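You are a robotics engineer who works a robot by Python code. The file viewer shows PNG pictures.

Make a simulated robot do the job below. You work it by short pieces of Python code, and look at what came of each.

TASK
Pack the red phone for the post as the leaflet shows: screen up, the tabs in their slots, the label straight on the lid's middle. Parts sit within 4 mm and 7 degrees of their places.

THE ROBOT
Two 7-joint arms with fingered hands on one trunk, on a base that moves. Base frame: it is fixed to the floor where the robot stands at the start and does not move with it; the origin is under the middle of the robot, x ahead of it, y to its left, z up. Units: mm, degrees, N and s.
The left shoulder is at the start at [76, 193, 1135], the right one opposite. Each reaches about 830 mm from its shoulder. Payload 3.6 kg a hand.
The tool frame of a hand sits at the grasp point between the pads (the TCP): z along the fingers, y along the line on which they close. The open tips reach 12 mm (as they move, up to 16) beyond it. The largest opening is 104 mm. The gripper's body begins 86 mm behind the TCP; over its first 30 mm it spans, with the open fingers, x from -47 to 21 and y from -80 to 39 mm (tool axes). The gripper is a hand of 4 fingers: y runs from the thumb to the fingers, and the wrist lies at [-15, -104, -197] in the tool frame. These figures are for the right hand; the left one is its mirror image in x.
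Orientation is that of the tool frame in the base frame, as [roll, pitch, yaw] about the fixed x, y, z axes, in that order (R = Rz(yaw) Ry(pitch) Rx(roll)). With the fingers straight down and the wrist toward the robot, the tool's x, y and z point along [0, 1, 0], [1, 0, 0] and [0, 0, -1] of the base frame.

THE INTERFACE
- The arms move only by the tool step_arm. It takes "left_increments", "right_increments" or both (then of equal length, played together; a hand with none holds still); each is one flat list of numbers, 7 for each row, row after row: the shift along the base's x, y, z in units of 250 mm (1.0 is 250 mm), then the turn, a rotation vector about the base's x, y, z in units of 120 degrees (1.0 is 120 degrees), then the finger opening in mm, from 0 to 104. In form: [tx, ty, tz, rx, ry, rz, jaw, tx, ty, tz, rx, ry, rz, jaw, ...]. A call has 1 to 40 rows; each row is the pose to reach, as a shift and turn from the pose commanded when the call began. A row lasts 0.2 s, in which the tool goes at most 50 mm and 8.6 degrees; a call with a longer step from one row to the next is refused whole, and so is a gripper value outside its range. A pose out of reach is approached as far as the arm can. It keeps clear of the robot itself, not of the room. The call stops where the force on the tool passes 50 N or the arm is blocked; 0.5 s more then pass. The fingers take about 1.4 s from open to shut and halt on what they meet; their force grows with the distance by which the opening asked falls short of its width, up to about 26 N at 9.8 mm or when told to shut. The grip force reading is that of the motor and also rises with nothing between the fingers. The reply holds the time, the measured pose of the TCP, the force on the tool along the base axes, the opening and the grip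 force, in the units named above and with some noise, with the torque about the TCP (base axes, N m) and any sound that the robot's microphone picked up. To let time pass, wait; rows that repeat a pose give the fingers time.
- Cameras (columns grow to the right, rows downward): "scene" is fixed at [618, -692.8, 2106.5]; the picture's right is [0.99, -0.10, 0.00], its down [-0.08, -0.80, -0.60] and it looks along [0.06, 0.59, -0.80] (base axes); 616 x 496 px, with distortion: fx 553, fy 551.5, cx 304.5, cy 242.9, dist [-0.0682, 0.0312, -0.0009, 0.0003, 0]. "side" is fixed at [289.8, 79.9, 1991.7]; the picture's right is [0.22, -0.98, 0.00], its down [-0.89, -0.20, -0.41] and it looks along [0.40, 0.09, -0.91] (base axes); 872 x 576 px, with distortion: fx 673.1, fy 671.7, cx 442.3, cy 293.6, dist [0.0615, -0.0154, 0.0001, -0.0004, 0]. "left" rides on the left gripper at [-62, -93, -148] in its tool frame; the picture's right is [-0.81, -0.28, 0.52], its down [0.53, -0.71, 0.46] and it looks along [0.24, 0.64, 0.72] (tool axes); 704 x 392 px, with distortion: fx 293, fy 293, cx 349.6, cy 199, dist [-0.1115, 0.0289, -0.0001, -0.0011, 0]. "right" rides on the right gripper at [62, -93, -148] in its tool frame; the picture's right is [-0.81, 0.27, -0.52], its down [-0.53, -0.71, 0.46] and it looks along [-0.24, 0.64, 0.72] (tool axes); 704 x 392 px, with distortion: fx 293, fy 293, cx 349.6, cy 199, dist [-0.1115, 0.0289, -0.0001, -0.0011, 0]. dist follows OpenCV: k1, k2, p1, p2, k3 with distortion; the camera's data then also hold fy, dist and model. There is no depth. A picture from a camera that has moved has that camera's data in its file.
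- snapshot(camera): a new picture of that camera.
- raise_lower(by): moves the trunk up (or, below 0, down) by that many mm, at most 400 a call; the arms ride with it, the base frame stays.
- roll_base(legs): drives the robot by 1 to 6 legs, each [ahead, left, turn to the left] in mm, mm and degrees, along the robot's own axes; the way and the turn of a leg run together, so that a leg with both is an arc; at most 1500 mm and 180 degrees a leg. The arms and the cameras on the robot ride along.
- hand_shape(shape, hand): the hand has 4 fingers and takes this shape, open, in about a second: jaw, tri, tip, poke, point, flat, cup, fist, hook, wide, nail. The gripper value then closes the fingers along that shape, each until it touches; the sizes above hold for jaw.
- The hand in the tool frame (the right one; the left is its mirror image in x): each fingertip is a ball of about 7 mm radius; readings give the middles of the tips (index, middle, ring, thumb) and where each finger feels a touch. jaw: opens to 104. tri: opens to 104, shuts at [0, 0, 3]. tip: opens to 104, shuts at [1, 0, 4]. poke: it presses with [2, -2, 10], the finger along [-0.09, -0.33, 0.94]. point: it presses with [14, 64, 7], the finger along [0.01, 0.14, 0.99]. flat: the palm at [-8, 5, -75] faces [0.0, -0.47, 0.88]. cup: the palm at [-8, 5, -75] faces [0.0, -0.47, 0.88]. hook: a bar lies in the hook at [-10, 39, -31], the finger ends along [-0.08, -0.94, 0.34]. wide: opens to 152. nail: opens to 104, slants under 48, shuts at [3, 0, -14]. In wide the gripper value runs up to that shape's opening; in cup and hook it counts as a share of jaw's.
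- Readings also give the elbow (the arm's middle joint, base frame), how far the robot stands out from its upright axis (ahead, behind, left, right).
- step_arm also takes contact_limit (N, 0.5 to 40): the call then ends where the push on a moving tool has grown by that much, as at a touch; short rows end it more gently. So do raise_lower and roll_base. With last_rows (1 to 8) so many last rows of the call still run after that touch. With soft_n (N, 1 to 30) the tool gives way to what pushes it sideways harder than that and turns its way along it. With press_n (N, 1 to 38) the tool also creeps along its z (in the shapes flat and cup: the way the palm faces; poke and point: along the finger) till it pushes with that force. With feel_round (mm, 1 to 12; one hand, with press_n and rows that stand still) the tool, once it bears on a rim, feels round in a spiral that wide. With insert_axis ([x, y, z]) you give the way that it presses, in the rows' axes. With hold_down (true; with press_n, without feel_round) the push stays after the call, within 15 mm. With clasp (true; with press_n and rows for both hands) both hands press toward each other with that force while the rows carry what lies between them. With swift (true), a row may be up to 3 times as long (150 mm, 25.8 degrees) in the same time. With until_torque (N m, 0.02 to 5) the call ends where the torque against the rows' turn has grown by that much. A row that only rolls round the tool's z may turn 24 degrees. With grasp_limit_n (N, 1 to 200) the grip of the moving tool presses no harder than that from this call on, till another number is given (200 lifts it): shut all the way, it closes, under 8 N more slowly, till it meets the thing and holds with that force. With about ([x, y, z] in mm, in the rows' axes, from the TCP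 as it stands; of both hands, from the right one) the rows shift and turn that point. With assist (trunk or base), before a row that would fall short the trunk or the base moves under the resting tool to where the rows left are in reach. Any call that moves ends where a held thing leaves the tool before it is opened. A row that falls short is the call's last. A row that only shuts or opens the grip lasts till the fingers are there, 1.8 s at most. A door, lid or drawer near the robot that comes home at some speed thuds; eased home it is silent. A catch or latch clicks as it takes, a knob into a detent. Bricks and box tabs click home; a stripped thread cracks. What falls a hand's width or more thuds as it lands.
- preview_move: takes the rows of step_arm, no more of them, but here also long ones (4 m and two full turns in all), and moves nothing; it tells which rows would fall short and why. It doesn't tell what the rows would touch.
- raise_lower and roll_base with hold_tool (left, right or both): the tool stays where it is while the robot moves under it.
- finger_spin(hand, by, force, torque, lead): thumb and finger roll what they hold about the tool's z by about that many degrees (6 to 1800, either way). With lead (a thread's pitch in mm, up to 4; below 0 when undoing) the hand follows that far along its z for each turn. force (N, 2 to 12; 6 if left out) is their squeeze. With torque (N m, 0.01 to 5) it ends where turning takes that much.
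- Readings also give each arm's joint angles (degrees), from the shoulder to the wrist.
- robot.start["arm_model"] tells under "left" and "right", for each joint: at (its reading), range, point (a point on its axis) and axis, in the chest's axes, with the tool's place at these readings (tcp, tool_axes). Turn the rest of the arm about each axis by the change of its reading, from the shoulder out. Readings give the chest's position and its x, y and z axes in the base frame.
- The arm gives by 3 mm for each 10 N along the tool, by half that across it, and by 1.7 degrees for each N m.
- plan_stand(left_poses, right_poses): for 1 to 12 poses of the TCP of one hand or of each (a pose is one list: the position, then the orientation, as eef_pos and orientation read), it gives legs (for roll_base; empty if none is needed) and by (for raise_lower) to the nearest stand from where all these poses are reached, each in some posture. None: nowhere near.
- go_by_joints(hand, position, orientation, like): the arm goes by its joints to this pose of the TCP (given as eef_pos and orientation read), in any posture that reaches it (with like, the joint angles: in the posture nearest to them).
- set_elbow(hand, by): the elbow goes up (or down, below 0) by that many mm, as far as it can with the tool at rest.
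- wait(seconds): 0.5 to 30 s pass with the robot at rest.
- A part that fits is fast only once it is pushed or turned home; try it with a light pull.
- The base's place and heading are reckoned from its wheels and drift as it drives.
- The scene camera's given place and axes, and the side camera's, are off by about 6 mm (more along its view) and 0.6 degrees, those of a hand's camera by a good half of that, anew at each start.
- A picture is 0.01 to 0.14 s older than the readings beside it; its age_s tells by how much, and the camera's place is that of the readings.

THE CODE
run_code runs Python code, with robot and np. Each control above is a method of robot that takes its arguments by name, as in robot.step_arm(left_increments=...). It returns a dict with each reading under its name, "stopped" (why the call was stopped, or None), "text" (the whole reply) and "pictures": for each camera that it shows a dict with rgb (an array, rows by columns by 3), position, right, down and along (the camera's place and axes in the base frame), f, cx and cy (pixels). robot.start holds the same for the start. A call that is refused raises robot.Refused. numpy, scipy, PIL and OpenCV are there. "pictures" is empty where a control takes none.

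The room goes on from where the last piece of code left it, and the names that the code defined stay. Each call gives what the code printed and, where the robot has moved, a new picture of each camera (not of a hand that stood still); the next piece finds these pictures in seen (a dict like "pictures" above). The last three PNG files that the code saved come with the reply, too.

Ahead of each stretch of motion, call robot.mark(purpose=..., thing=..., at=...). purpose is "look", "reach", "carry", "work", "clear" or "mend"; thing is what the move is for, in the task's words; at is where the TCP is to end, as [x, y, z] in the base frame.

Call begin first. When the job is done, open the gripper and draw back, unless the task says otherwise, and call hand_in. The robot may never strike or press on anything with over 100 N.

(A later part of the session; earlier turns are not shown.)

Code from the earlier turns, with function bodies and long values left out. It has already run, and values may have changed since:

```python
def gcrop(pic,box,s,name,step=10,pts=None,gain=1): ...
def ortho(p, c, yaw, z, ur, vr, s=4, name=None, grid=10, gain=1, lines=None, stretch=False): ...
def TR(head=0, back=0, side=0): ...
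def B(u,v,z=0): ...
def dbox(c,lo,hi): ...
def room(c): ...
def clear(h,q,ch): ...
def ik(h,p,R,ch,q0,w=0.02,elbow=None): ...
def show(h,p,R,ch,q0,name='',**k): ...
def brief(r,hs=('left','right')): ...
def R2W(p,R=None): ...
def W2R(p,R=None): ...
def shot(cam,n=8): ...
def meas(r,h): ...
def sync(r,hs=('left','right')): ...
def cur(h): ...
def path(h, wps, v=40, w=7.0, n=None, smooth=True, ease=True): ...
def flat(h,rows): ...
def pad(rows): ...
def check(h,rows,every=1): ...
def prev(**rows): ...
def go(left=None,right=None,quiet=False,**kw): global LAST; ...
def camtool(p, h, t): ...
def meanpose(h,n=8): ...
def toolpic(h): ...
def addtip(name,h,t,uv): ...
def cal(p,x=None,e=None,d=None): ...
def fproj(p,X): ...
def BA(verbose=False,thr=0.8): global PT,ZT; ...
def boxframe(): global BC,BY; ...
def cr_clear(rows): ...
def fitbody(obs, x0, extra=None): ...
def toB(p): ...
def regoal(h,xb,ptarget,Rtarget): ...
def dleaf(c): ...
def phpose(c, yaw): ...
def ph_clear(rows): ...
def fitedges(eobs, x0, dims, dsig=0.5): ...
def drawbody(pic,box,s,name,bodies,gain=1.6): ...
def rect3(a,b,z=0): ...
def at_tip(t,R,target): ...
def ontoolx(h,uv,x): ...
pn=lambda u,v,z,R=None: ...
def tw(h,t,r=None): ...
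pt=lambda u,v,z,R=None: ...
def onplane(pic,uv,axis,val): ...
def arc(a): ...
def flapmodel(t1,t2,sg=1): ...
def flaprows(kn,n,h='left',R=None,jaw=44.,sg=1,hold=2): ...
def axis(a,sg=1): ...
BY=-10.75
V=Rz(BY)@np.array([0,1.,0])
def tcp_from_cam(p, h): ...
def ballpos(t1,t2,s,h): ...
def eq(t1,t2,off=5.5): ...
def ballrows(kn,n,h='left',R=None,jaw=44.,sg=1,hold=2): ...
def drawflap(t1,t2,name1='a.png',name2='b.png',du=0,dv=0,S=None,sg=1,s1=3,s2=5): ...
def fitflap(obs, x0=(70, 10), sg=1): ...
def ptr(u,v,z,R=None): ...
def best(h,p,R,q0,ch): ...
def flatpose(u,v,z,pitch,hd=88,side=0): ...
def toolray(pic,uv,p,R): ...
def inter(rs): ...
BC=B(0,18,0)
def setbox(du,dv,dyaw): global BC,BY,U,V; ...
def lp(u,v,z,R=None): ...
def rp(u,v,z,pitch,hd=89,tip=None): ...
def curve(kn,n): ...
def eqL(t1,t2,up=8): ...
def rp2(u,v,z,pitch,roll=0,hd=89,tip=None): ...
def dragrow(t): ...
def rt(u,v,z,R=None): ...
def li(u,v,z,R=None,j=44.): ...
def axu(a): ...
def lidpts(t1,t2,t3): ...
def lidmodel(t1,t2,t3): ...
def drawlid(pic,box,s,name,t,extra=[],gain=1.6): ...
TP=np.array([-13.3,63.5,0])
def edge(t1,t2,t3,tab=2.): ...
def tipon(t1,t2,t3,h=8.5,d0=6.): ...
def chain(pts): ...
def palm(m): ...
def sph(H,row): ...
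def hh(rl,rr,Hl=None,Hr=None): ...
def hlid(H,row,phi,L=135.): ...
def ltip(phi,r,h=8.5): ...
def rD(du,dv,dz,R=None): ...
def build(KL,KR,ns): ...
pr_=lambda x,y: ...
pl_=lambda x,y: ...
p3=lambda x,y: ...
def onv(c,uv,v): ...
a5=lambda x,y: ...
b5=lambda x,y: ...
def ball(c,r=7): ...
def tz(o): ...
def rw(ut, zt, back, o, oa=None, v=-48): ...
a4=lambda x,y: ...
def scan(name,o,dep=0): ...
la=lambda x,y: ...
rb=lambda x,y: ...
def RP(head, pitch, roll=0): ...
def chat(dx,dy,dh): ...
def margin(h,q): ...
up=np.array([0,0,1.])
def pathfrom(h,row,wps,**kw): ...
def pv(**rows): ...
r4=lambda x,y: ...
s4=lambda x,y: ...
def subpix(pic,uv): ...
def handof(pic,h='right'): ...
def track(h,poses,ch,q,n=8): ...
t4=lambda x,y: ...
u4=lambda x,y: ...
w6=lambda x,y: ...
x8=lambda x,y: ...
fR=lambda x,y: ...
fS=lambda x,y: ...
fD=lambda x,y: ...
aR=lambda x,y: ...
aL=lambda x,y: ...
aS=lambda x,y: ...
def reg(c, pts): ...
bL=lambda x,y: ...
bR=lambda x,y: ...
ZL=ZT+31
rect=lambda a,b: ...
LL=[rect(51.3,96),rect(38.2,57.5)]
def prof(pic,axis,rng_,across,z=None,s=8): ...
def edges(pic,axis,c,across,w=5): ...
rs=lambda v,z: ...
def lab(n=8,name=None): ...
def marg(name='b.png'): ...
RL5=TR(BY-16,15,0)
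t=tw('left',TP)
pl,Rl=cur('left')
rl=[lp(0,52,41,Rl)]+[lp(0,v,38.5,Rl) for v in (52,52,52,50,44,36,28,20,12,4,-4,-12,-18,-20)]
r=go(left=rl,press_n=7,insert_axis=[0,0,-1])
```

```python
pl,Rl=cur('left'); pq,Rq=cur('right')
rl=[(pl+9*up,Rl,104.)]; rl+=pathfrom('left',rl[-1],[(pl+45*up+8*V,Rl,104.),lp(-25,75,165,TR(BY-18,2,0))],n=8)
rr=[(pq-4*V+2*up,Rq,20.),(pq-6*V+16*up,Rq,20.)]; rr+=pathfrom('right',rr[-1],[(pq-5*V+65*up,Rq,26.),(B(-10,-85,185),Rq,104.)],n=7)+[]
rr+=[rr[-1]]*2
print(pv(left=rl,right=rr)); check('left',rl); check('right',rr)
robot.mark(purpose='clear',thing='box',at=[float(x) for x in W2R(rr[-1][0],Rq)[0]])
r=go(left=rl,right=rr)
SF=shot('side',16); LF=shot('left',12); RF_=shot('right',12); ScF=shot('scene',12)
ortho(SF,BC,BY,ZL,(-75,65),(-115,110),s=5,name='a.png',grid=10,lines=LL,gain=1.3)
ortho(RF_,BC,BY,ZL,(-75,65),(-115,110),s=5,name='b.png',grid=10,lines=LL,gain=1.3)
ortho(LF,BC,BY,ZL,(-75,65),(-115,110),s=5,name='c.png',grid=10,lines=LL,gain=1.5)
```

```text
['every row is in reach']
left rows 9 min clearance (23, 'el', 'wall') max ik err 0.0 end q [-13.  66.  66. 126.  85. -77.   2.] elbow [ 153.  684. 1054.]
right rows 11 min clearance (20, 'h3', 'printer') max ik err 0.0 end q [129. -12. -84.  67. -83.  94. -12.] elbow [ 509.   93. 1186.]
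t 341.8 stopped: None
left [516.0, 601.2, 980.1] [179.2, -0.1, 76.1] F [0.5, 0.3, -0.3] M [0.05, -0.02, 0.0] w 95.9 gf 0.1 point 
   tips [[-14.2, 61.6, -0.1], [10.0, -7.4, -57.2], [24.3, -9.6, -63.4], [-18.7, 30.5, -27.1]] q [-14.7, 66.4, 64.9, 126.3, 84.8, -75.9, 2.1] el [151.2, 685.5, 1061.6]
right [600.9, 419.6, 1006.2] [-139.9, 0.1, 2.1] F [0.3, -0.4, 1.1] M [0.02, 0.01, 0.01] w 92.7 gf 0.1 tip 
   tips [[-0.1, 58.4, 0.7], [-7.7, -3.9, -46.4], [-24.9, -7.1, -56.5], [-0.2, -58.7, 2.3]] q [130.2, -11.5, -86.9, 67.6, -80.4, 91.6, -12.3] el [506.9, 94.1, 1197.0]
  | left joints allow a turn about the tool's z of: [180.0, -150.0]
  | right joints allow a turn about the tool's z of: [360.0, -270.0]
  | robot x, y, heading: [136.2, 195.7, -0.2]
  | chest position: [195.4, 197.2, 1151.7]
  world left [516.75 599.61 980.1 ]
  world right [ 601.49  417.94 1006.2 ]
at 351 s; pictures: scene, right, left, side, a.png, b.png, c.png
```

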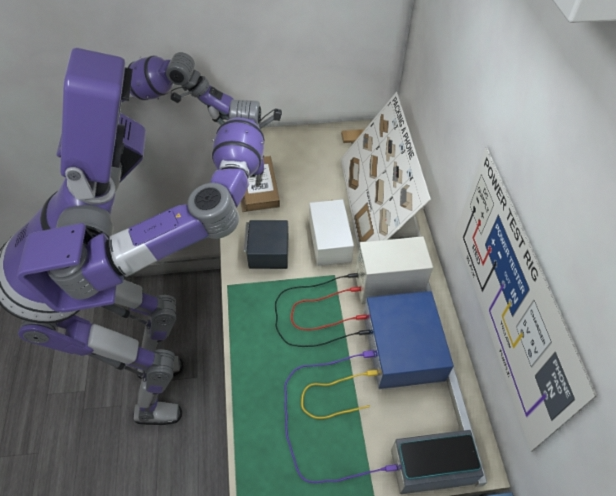

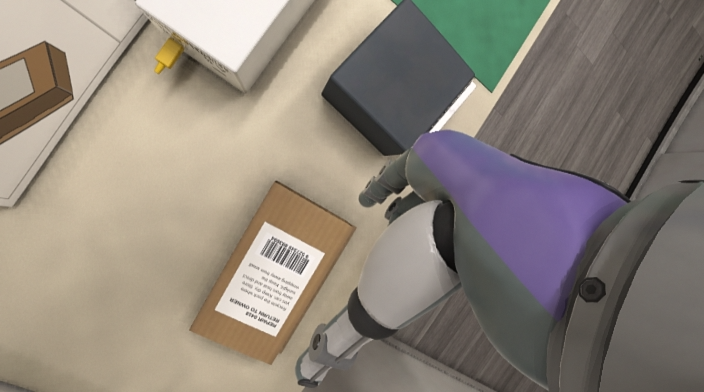

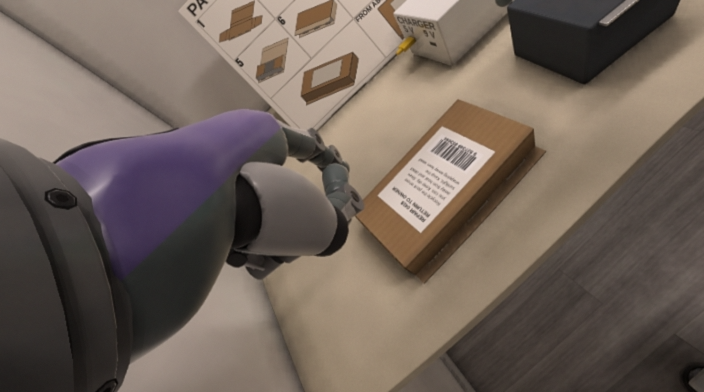

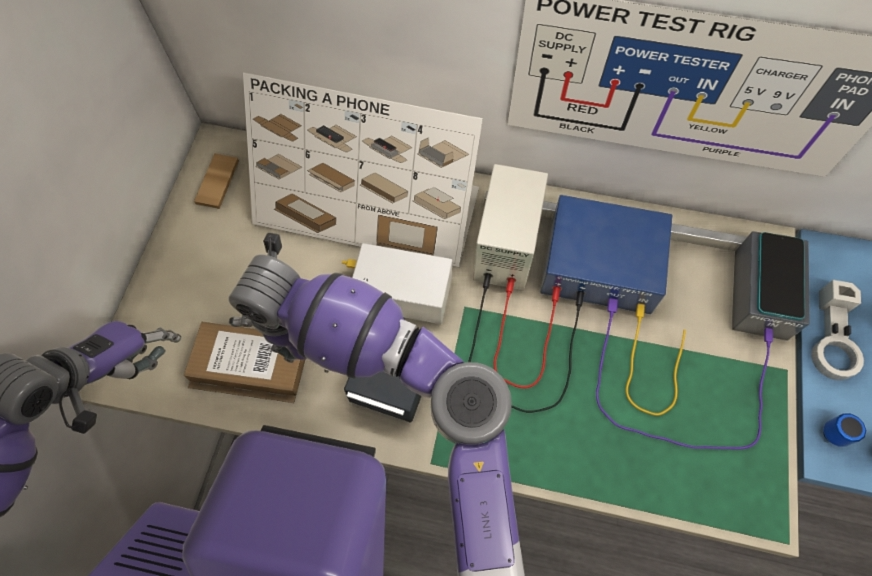

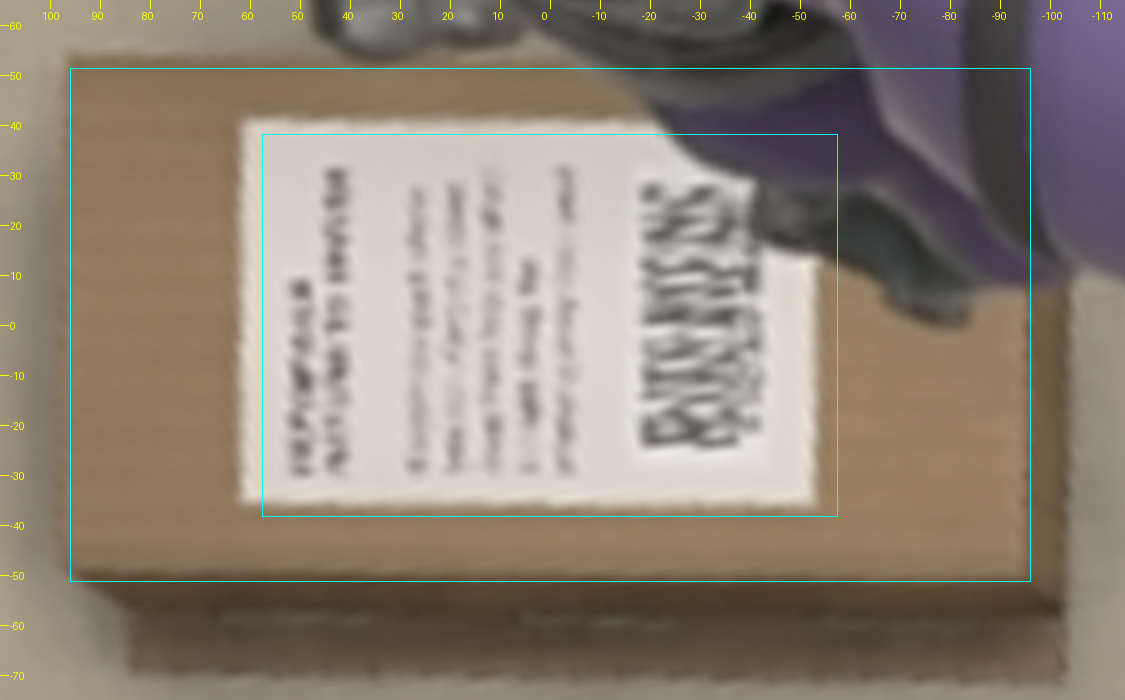

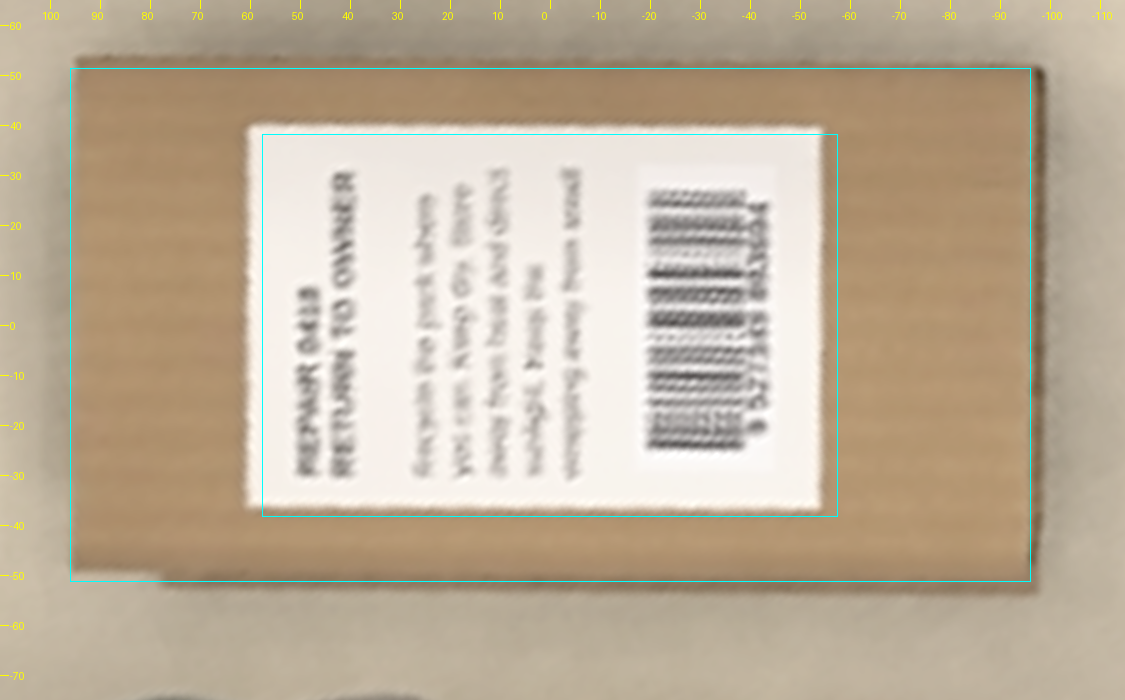

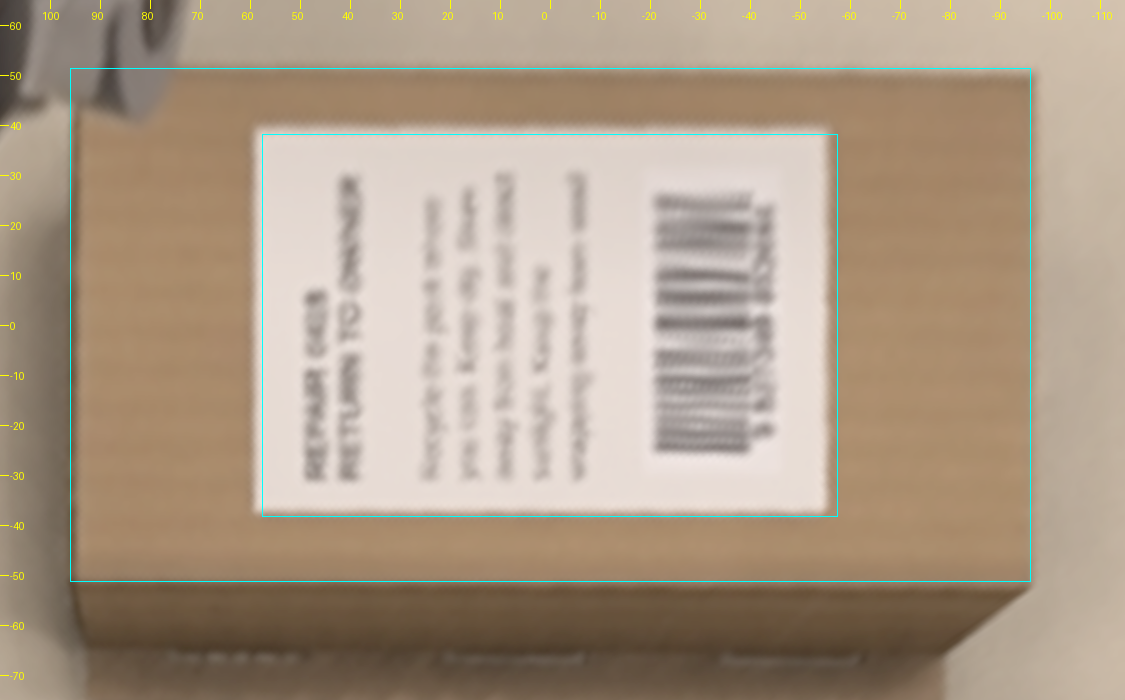

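```python
def pf(pic,axis,c,across,w=5,chn=2):
    ur,vr=(across,(c-w,c+w)) if axis=='v' else ((c-w,c+w),across)
    im,us,vs=ortho(pic,BC,BY,ZL,ur,vr,s=2); g=im[...,chn].astype(float)
    x,g=(vs,g.mean(0)) if axis=='v' else (us,g.mean(1))
    return ' '.join('%.1f:%d'%(a,b) for a,b in zip(x,g))
for nm,pic in (('R',RF_),('L',LF),('S',SF)):
    ac=(-32,0)
    print(nm,'cam',toB(cal(pic)['position']).round(0),'label v',edges(pic,'v',60,ac),edges(pic,'v',-54,ac),'label u',edges(pic,'u',40,(0,50)),edges(pic,'u',-37,(0,50)), 'label front edge slope',round(np.degrees(np.arctan((edges(pic,'u',-37,(30,55))-edges(pic,'u',-37,(-50,-25)))/80)),2))
    print('  left ',pf(pic,'v',96,ac,4)); print('  right',pf(pic,'v',-96,ac,4))
    print('  back ',pf(pic,'u',52,(60,75) if nm!='R' else (0,50),4)); print('  front',pf(pic,'u',-50,(0,50),4))
gcrop(LF,(400,130,560,290),6,'a.png',step=200,gain=2.0)
```

```text
R cam [  51. -117.  353.] label v 60.36 -53.8 label u 39.74 -36.28 label front edge slope 0.26
  left  100.0:123 99.5:122 99.0:121 98.5:120 98.0:118 97.5:117 97.0:114 96.5:110 96.0:106 95.5:101 95.0:97 94.5:93 94.0:91 93.5:90 93.0:89 92.5:88
  right -92.0:92 -92.5:92 -93.0:93 -93.5:94 -94.0:96 -94.5:98 -95.0:98 -95.5:94 -96.0:84 -96.5:69 -97.0:57 -97.5:54 -98.0:61 -98.5:78 -99.0:97 -99.5:112
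  back  56.0:100 55.5:100 55.0:99 54.5:98 54.0:94 53.5:86 53.0:79 52.5:74 52.0:74 51.5:75 51.0:76 50.5:77 50.0:78 49.5:79 49.0:79 48.5:80
  front -46.0:84 -46.5:84 -47.0:84 -47.5:83 -48.0:84 -48.5:84 -49.0:82 -49.5:79 -50.0:75 -50.5:72 -51.0:70 -51.5:71 -52.0:75 -52.5:86 -53.0:100 -53.5:115
L cam [-188.   75.  297.] label v 58.87 -54.99 label u 39.09 -37.05 label front edge slope 0.12
  left  100.0:57 99.5:56 99.0:55 98.5:54 98.0:53 97.5:52 97.0:48 96.5:43 96.0:38 95.5:40 95.0:48 94.5:61 94.0:71 93.5:76 93.0:76 92.5:74
  right -92.0:73 -92.5:74 -93.0:74 -93.5:74 -94.0:75 -94.5:75 -95.0:76 -95.5:78 -96.0:83 -96.5:91 -97.0:100 -97.5:108 -98.0:113 -98.5:116 -99.0:117 -99.5:118
  back  56.0:106 55.5:106 55.0:106 54.5:106 54.0:106 53.5:104 53.0:100 52.5:95 52.0:87 51.5:79 51.0:72 50.5:66 50.0:63 49.5:62 49.0:62 48.5:63
  front -46.0:70 -46.5:68 -47.0:68 -47.5:67 -48.0:66 -48.5:66 -49.0:67 -49.5:67 -50.0:68 -50.5:66 -51.0:61 -51.5:51 -52.0:41 -52.5:33 -53.0:29 -53.5:29
S cam [-349. -395. 1168.] label v 61.53 -52.55 label u 40.47 -35.42 label front edge slope 0.08
  left  100.0:78 99.5:76 99.0:74 98.5:72 98.0:71 97.5:70 97.0:70 96.5:71 96.0:71 95.5:71 95.0:70 94.5:69 94.0:69 93.5:68 93.0:67 92.5:67
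  right -92.0:76 -92.5:77 -93.0:78 -93.5:77 -94.0:74 -94.5:68 -95.0:61 -95.5:54 -96.0:48 -96.5:45 -97.0:44 -97.5:44 -98.0:44 -98.5:44 -99.0:45 -99.5:44
  back  56.0:97 55.5:95 55.0:91 54.5:86 54.0:80 53.5:73 53.0:67 52.5:62 52.0:60 51.5:59 51.0:59 50.5:60 50.0:61 49.5:61 49.0:62 48.5:62
  front -46.0:65 -46.5:65 -47.0:66 -47.5:66 -48.0:66 -48.5:63 -49.0:59 -49.5:52 -50.0:44 -50.5:37 -51.0:32 -51.5:28 -52.0:27 -52.5:27 -53.0:27 -53.5:27
at 351 s; pictures: a.png
```

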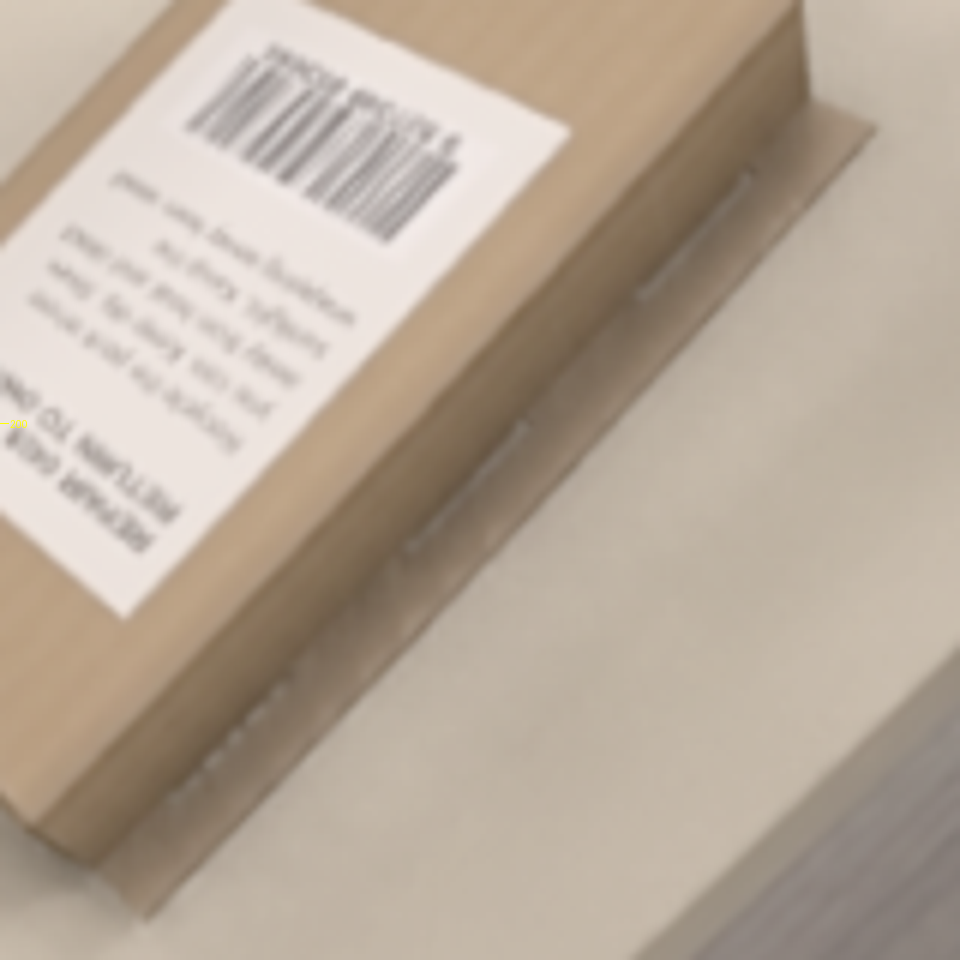

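```python
from PIL import Image
for cam in ("scene","side"):
    r = robot.snapshot(camera=cam)
    p = r["pictures"][cam]
    im = Image.fromarray(np.asarray(p["rgb"]).astype(np.uint8))
    im = im.resize((im.width*2, im.height*2), Image.LANCZOS)
    im.save(f"final_{cam}.png")
print(r["text"][:1500])
```

```text
taken
at 354 s; pictures: final_scene.png, final_side.png
```

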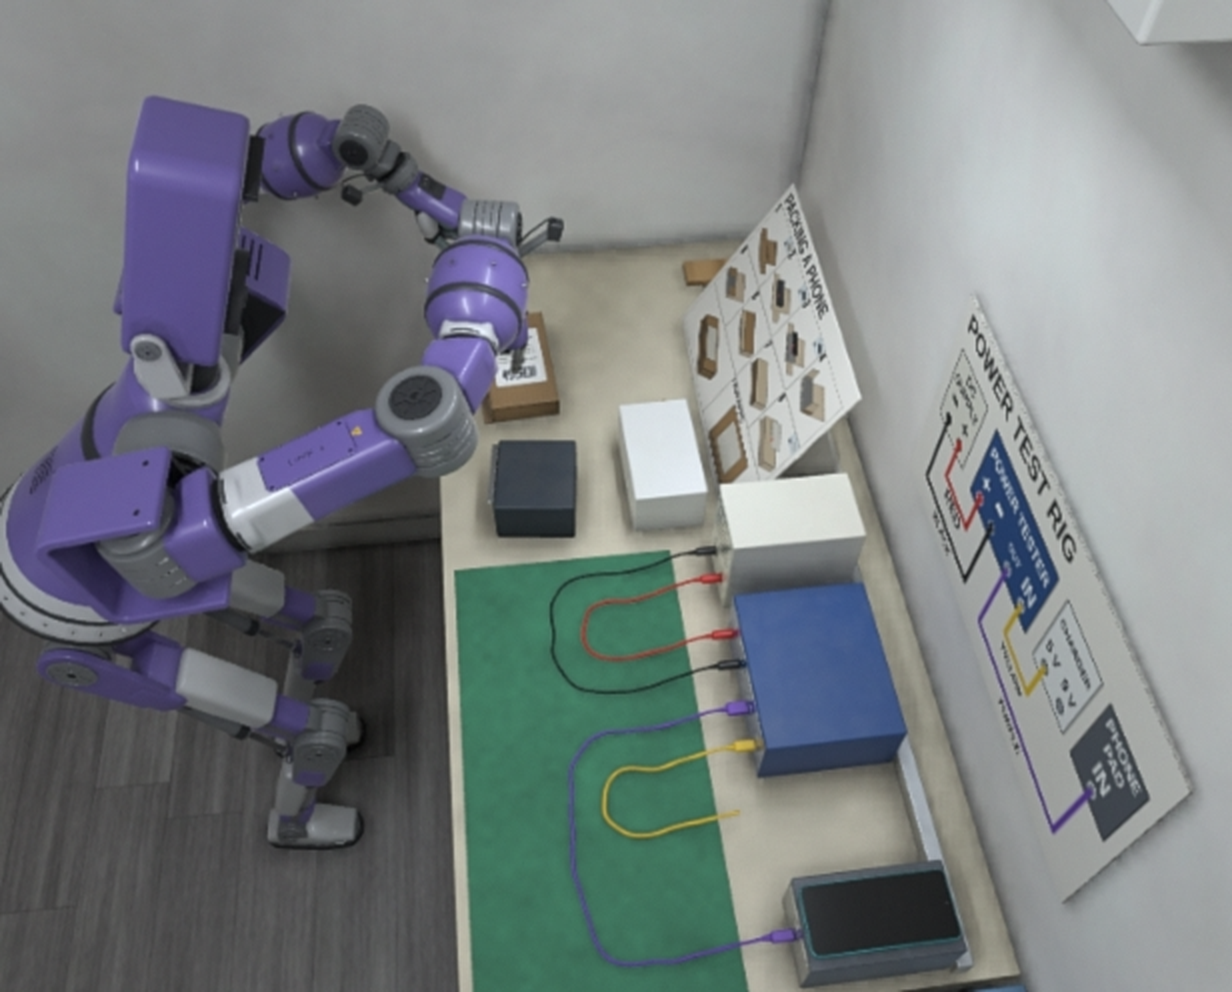

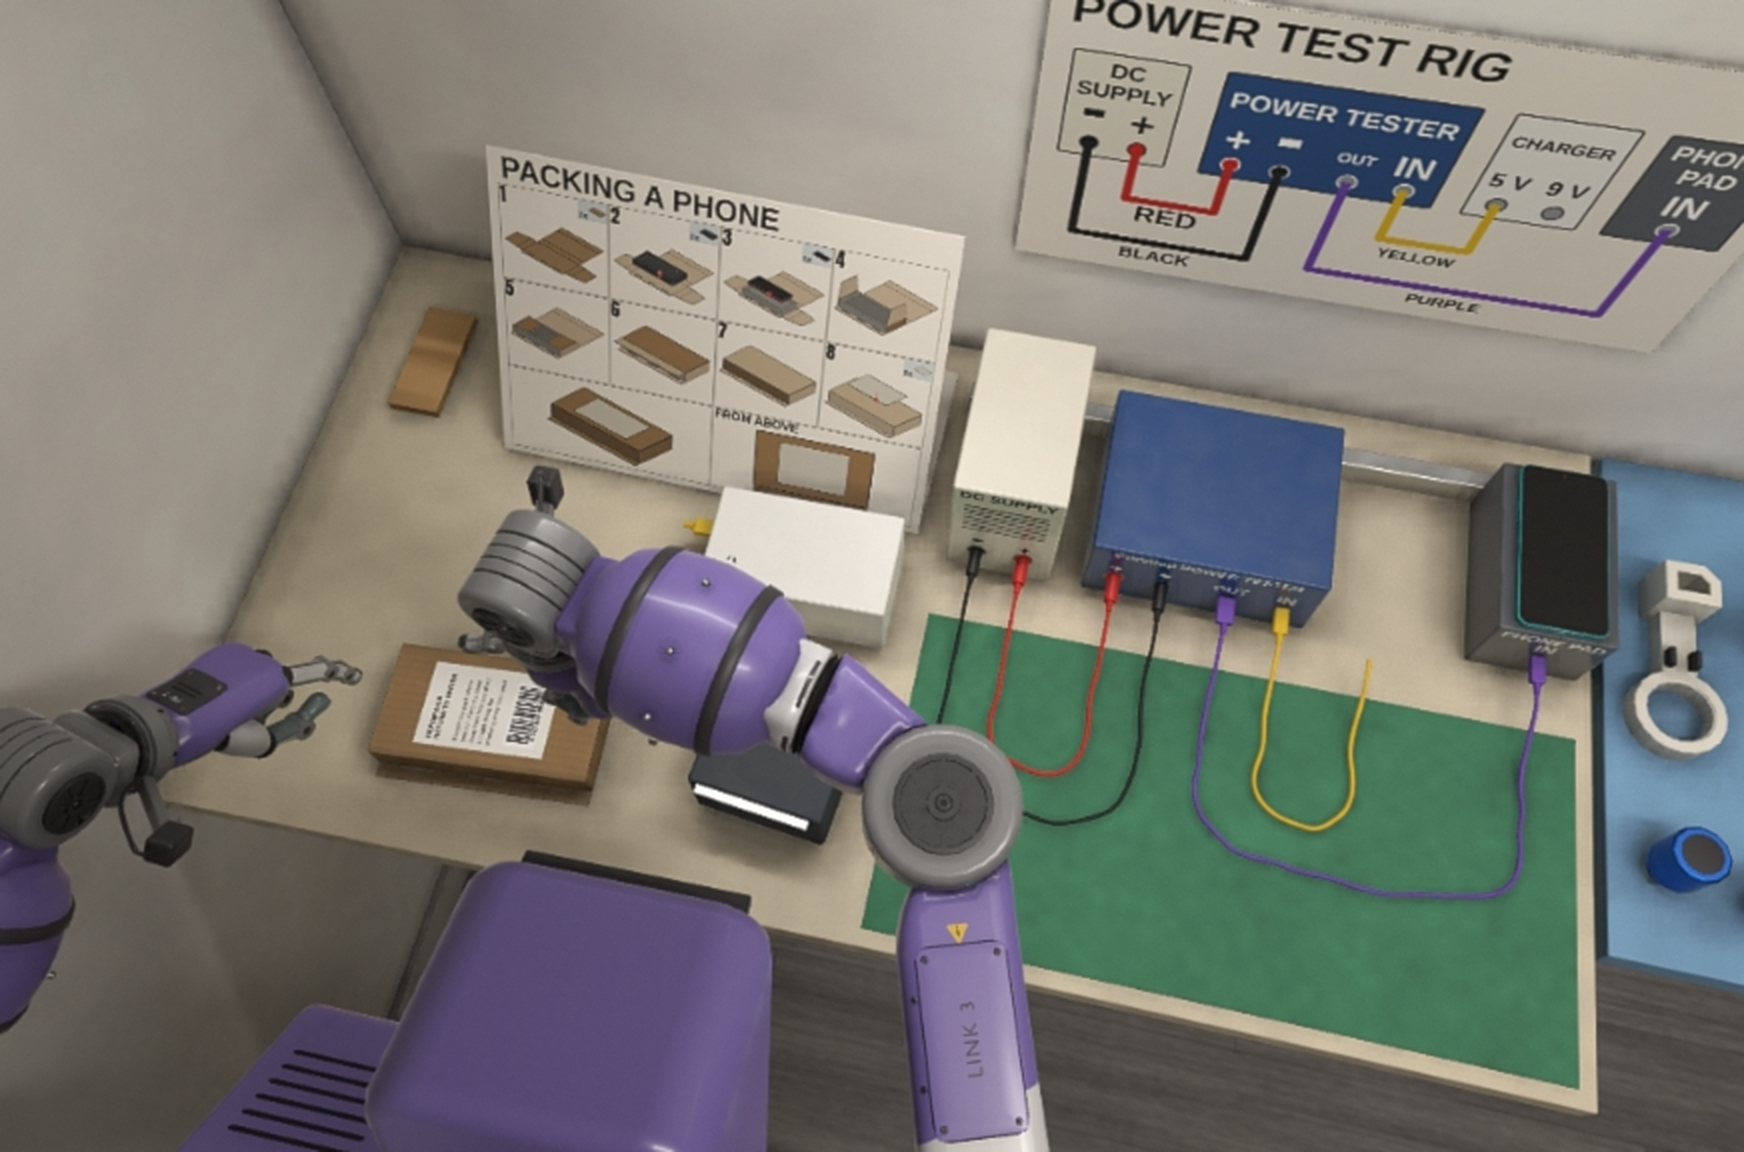

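Request:
hand_in()

```text
Handed in.
```

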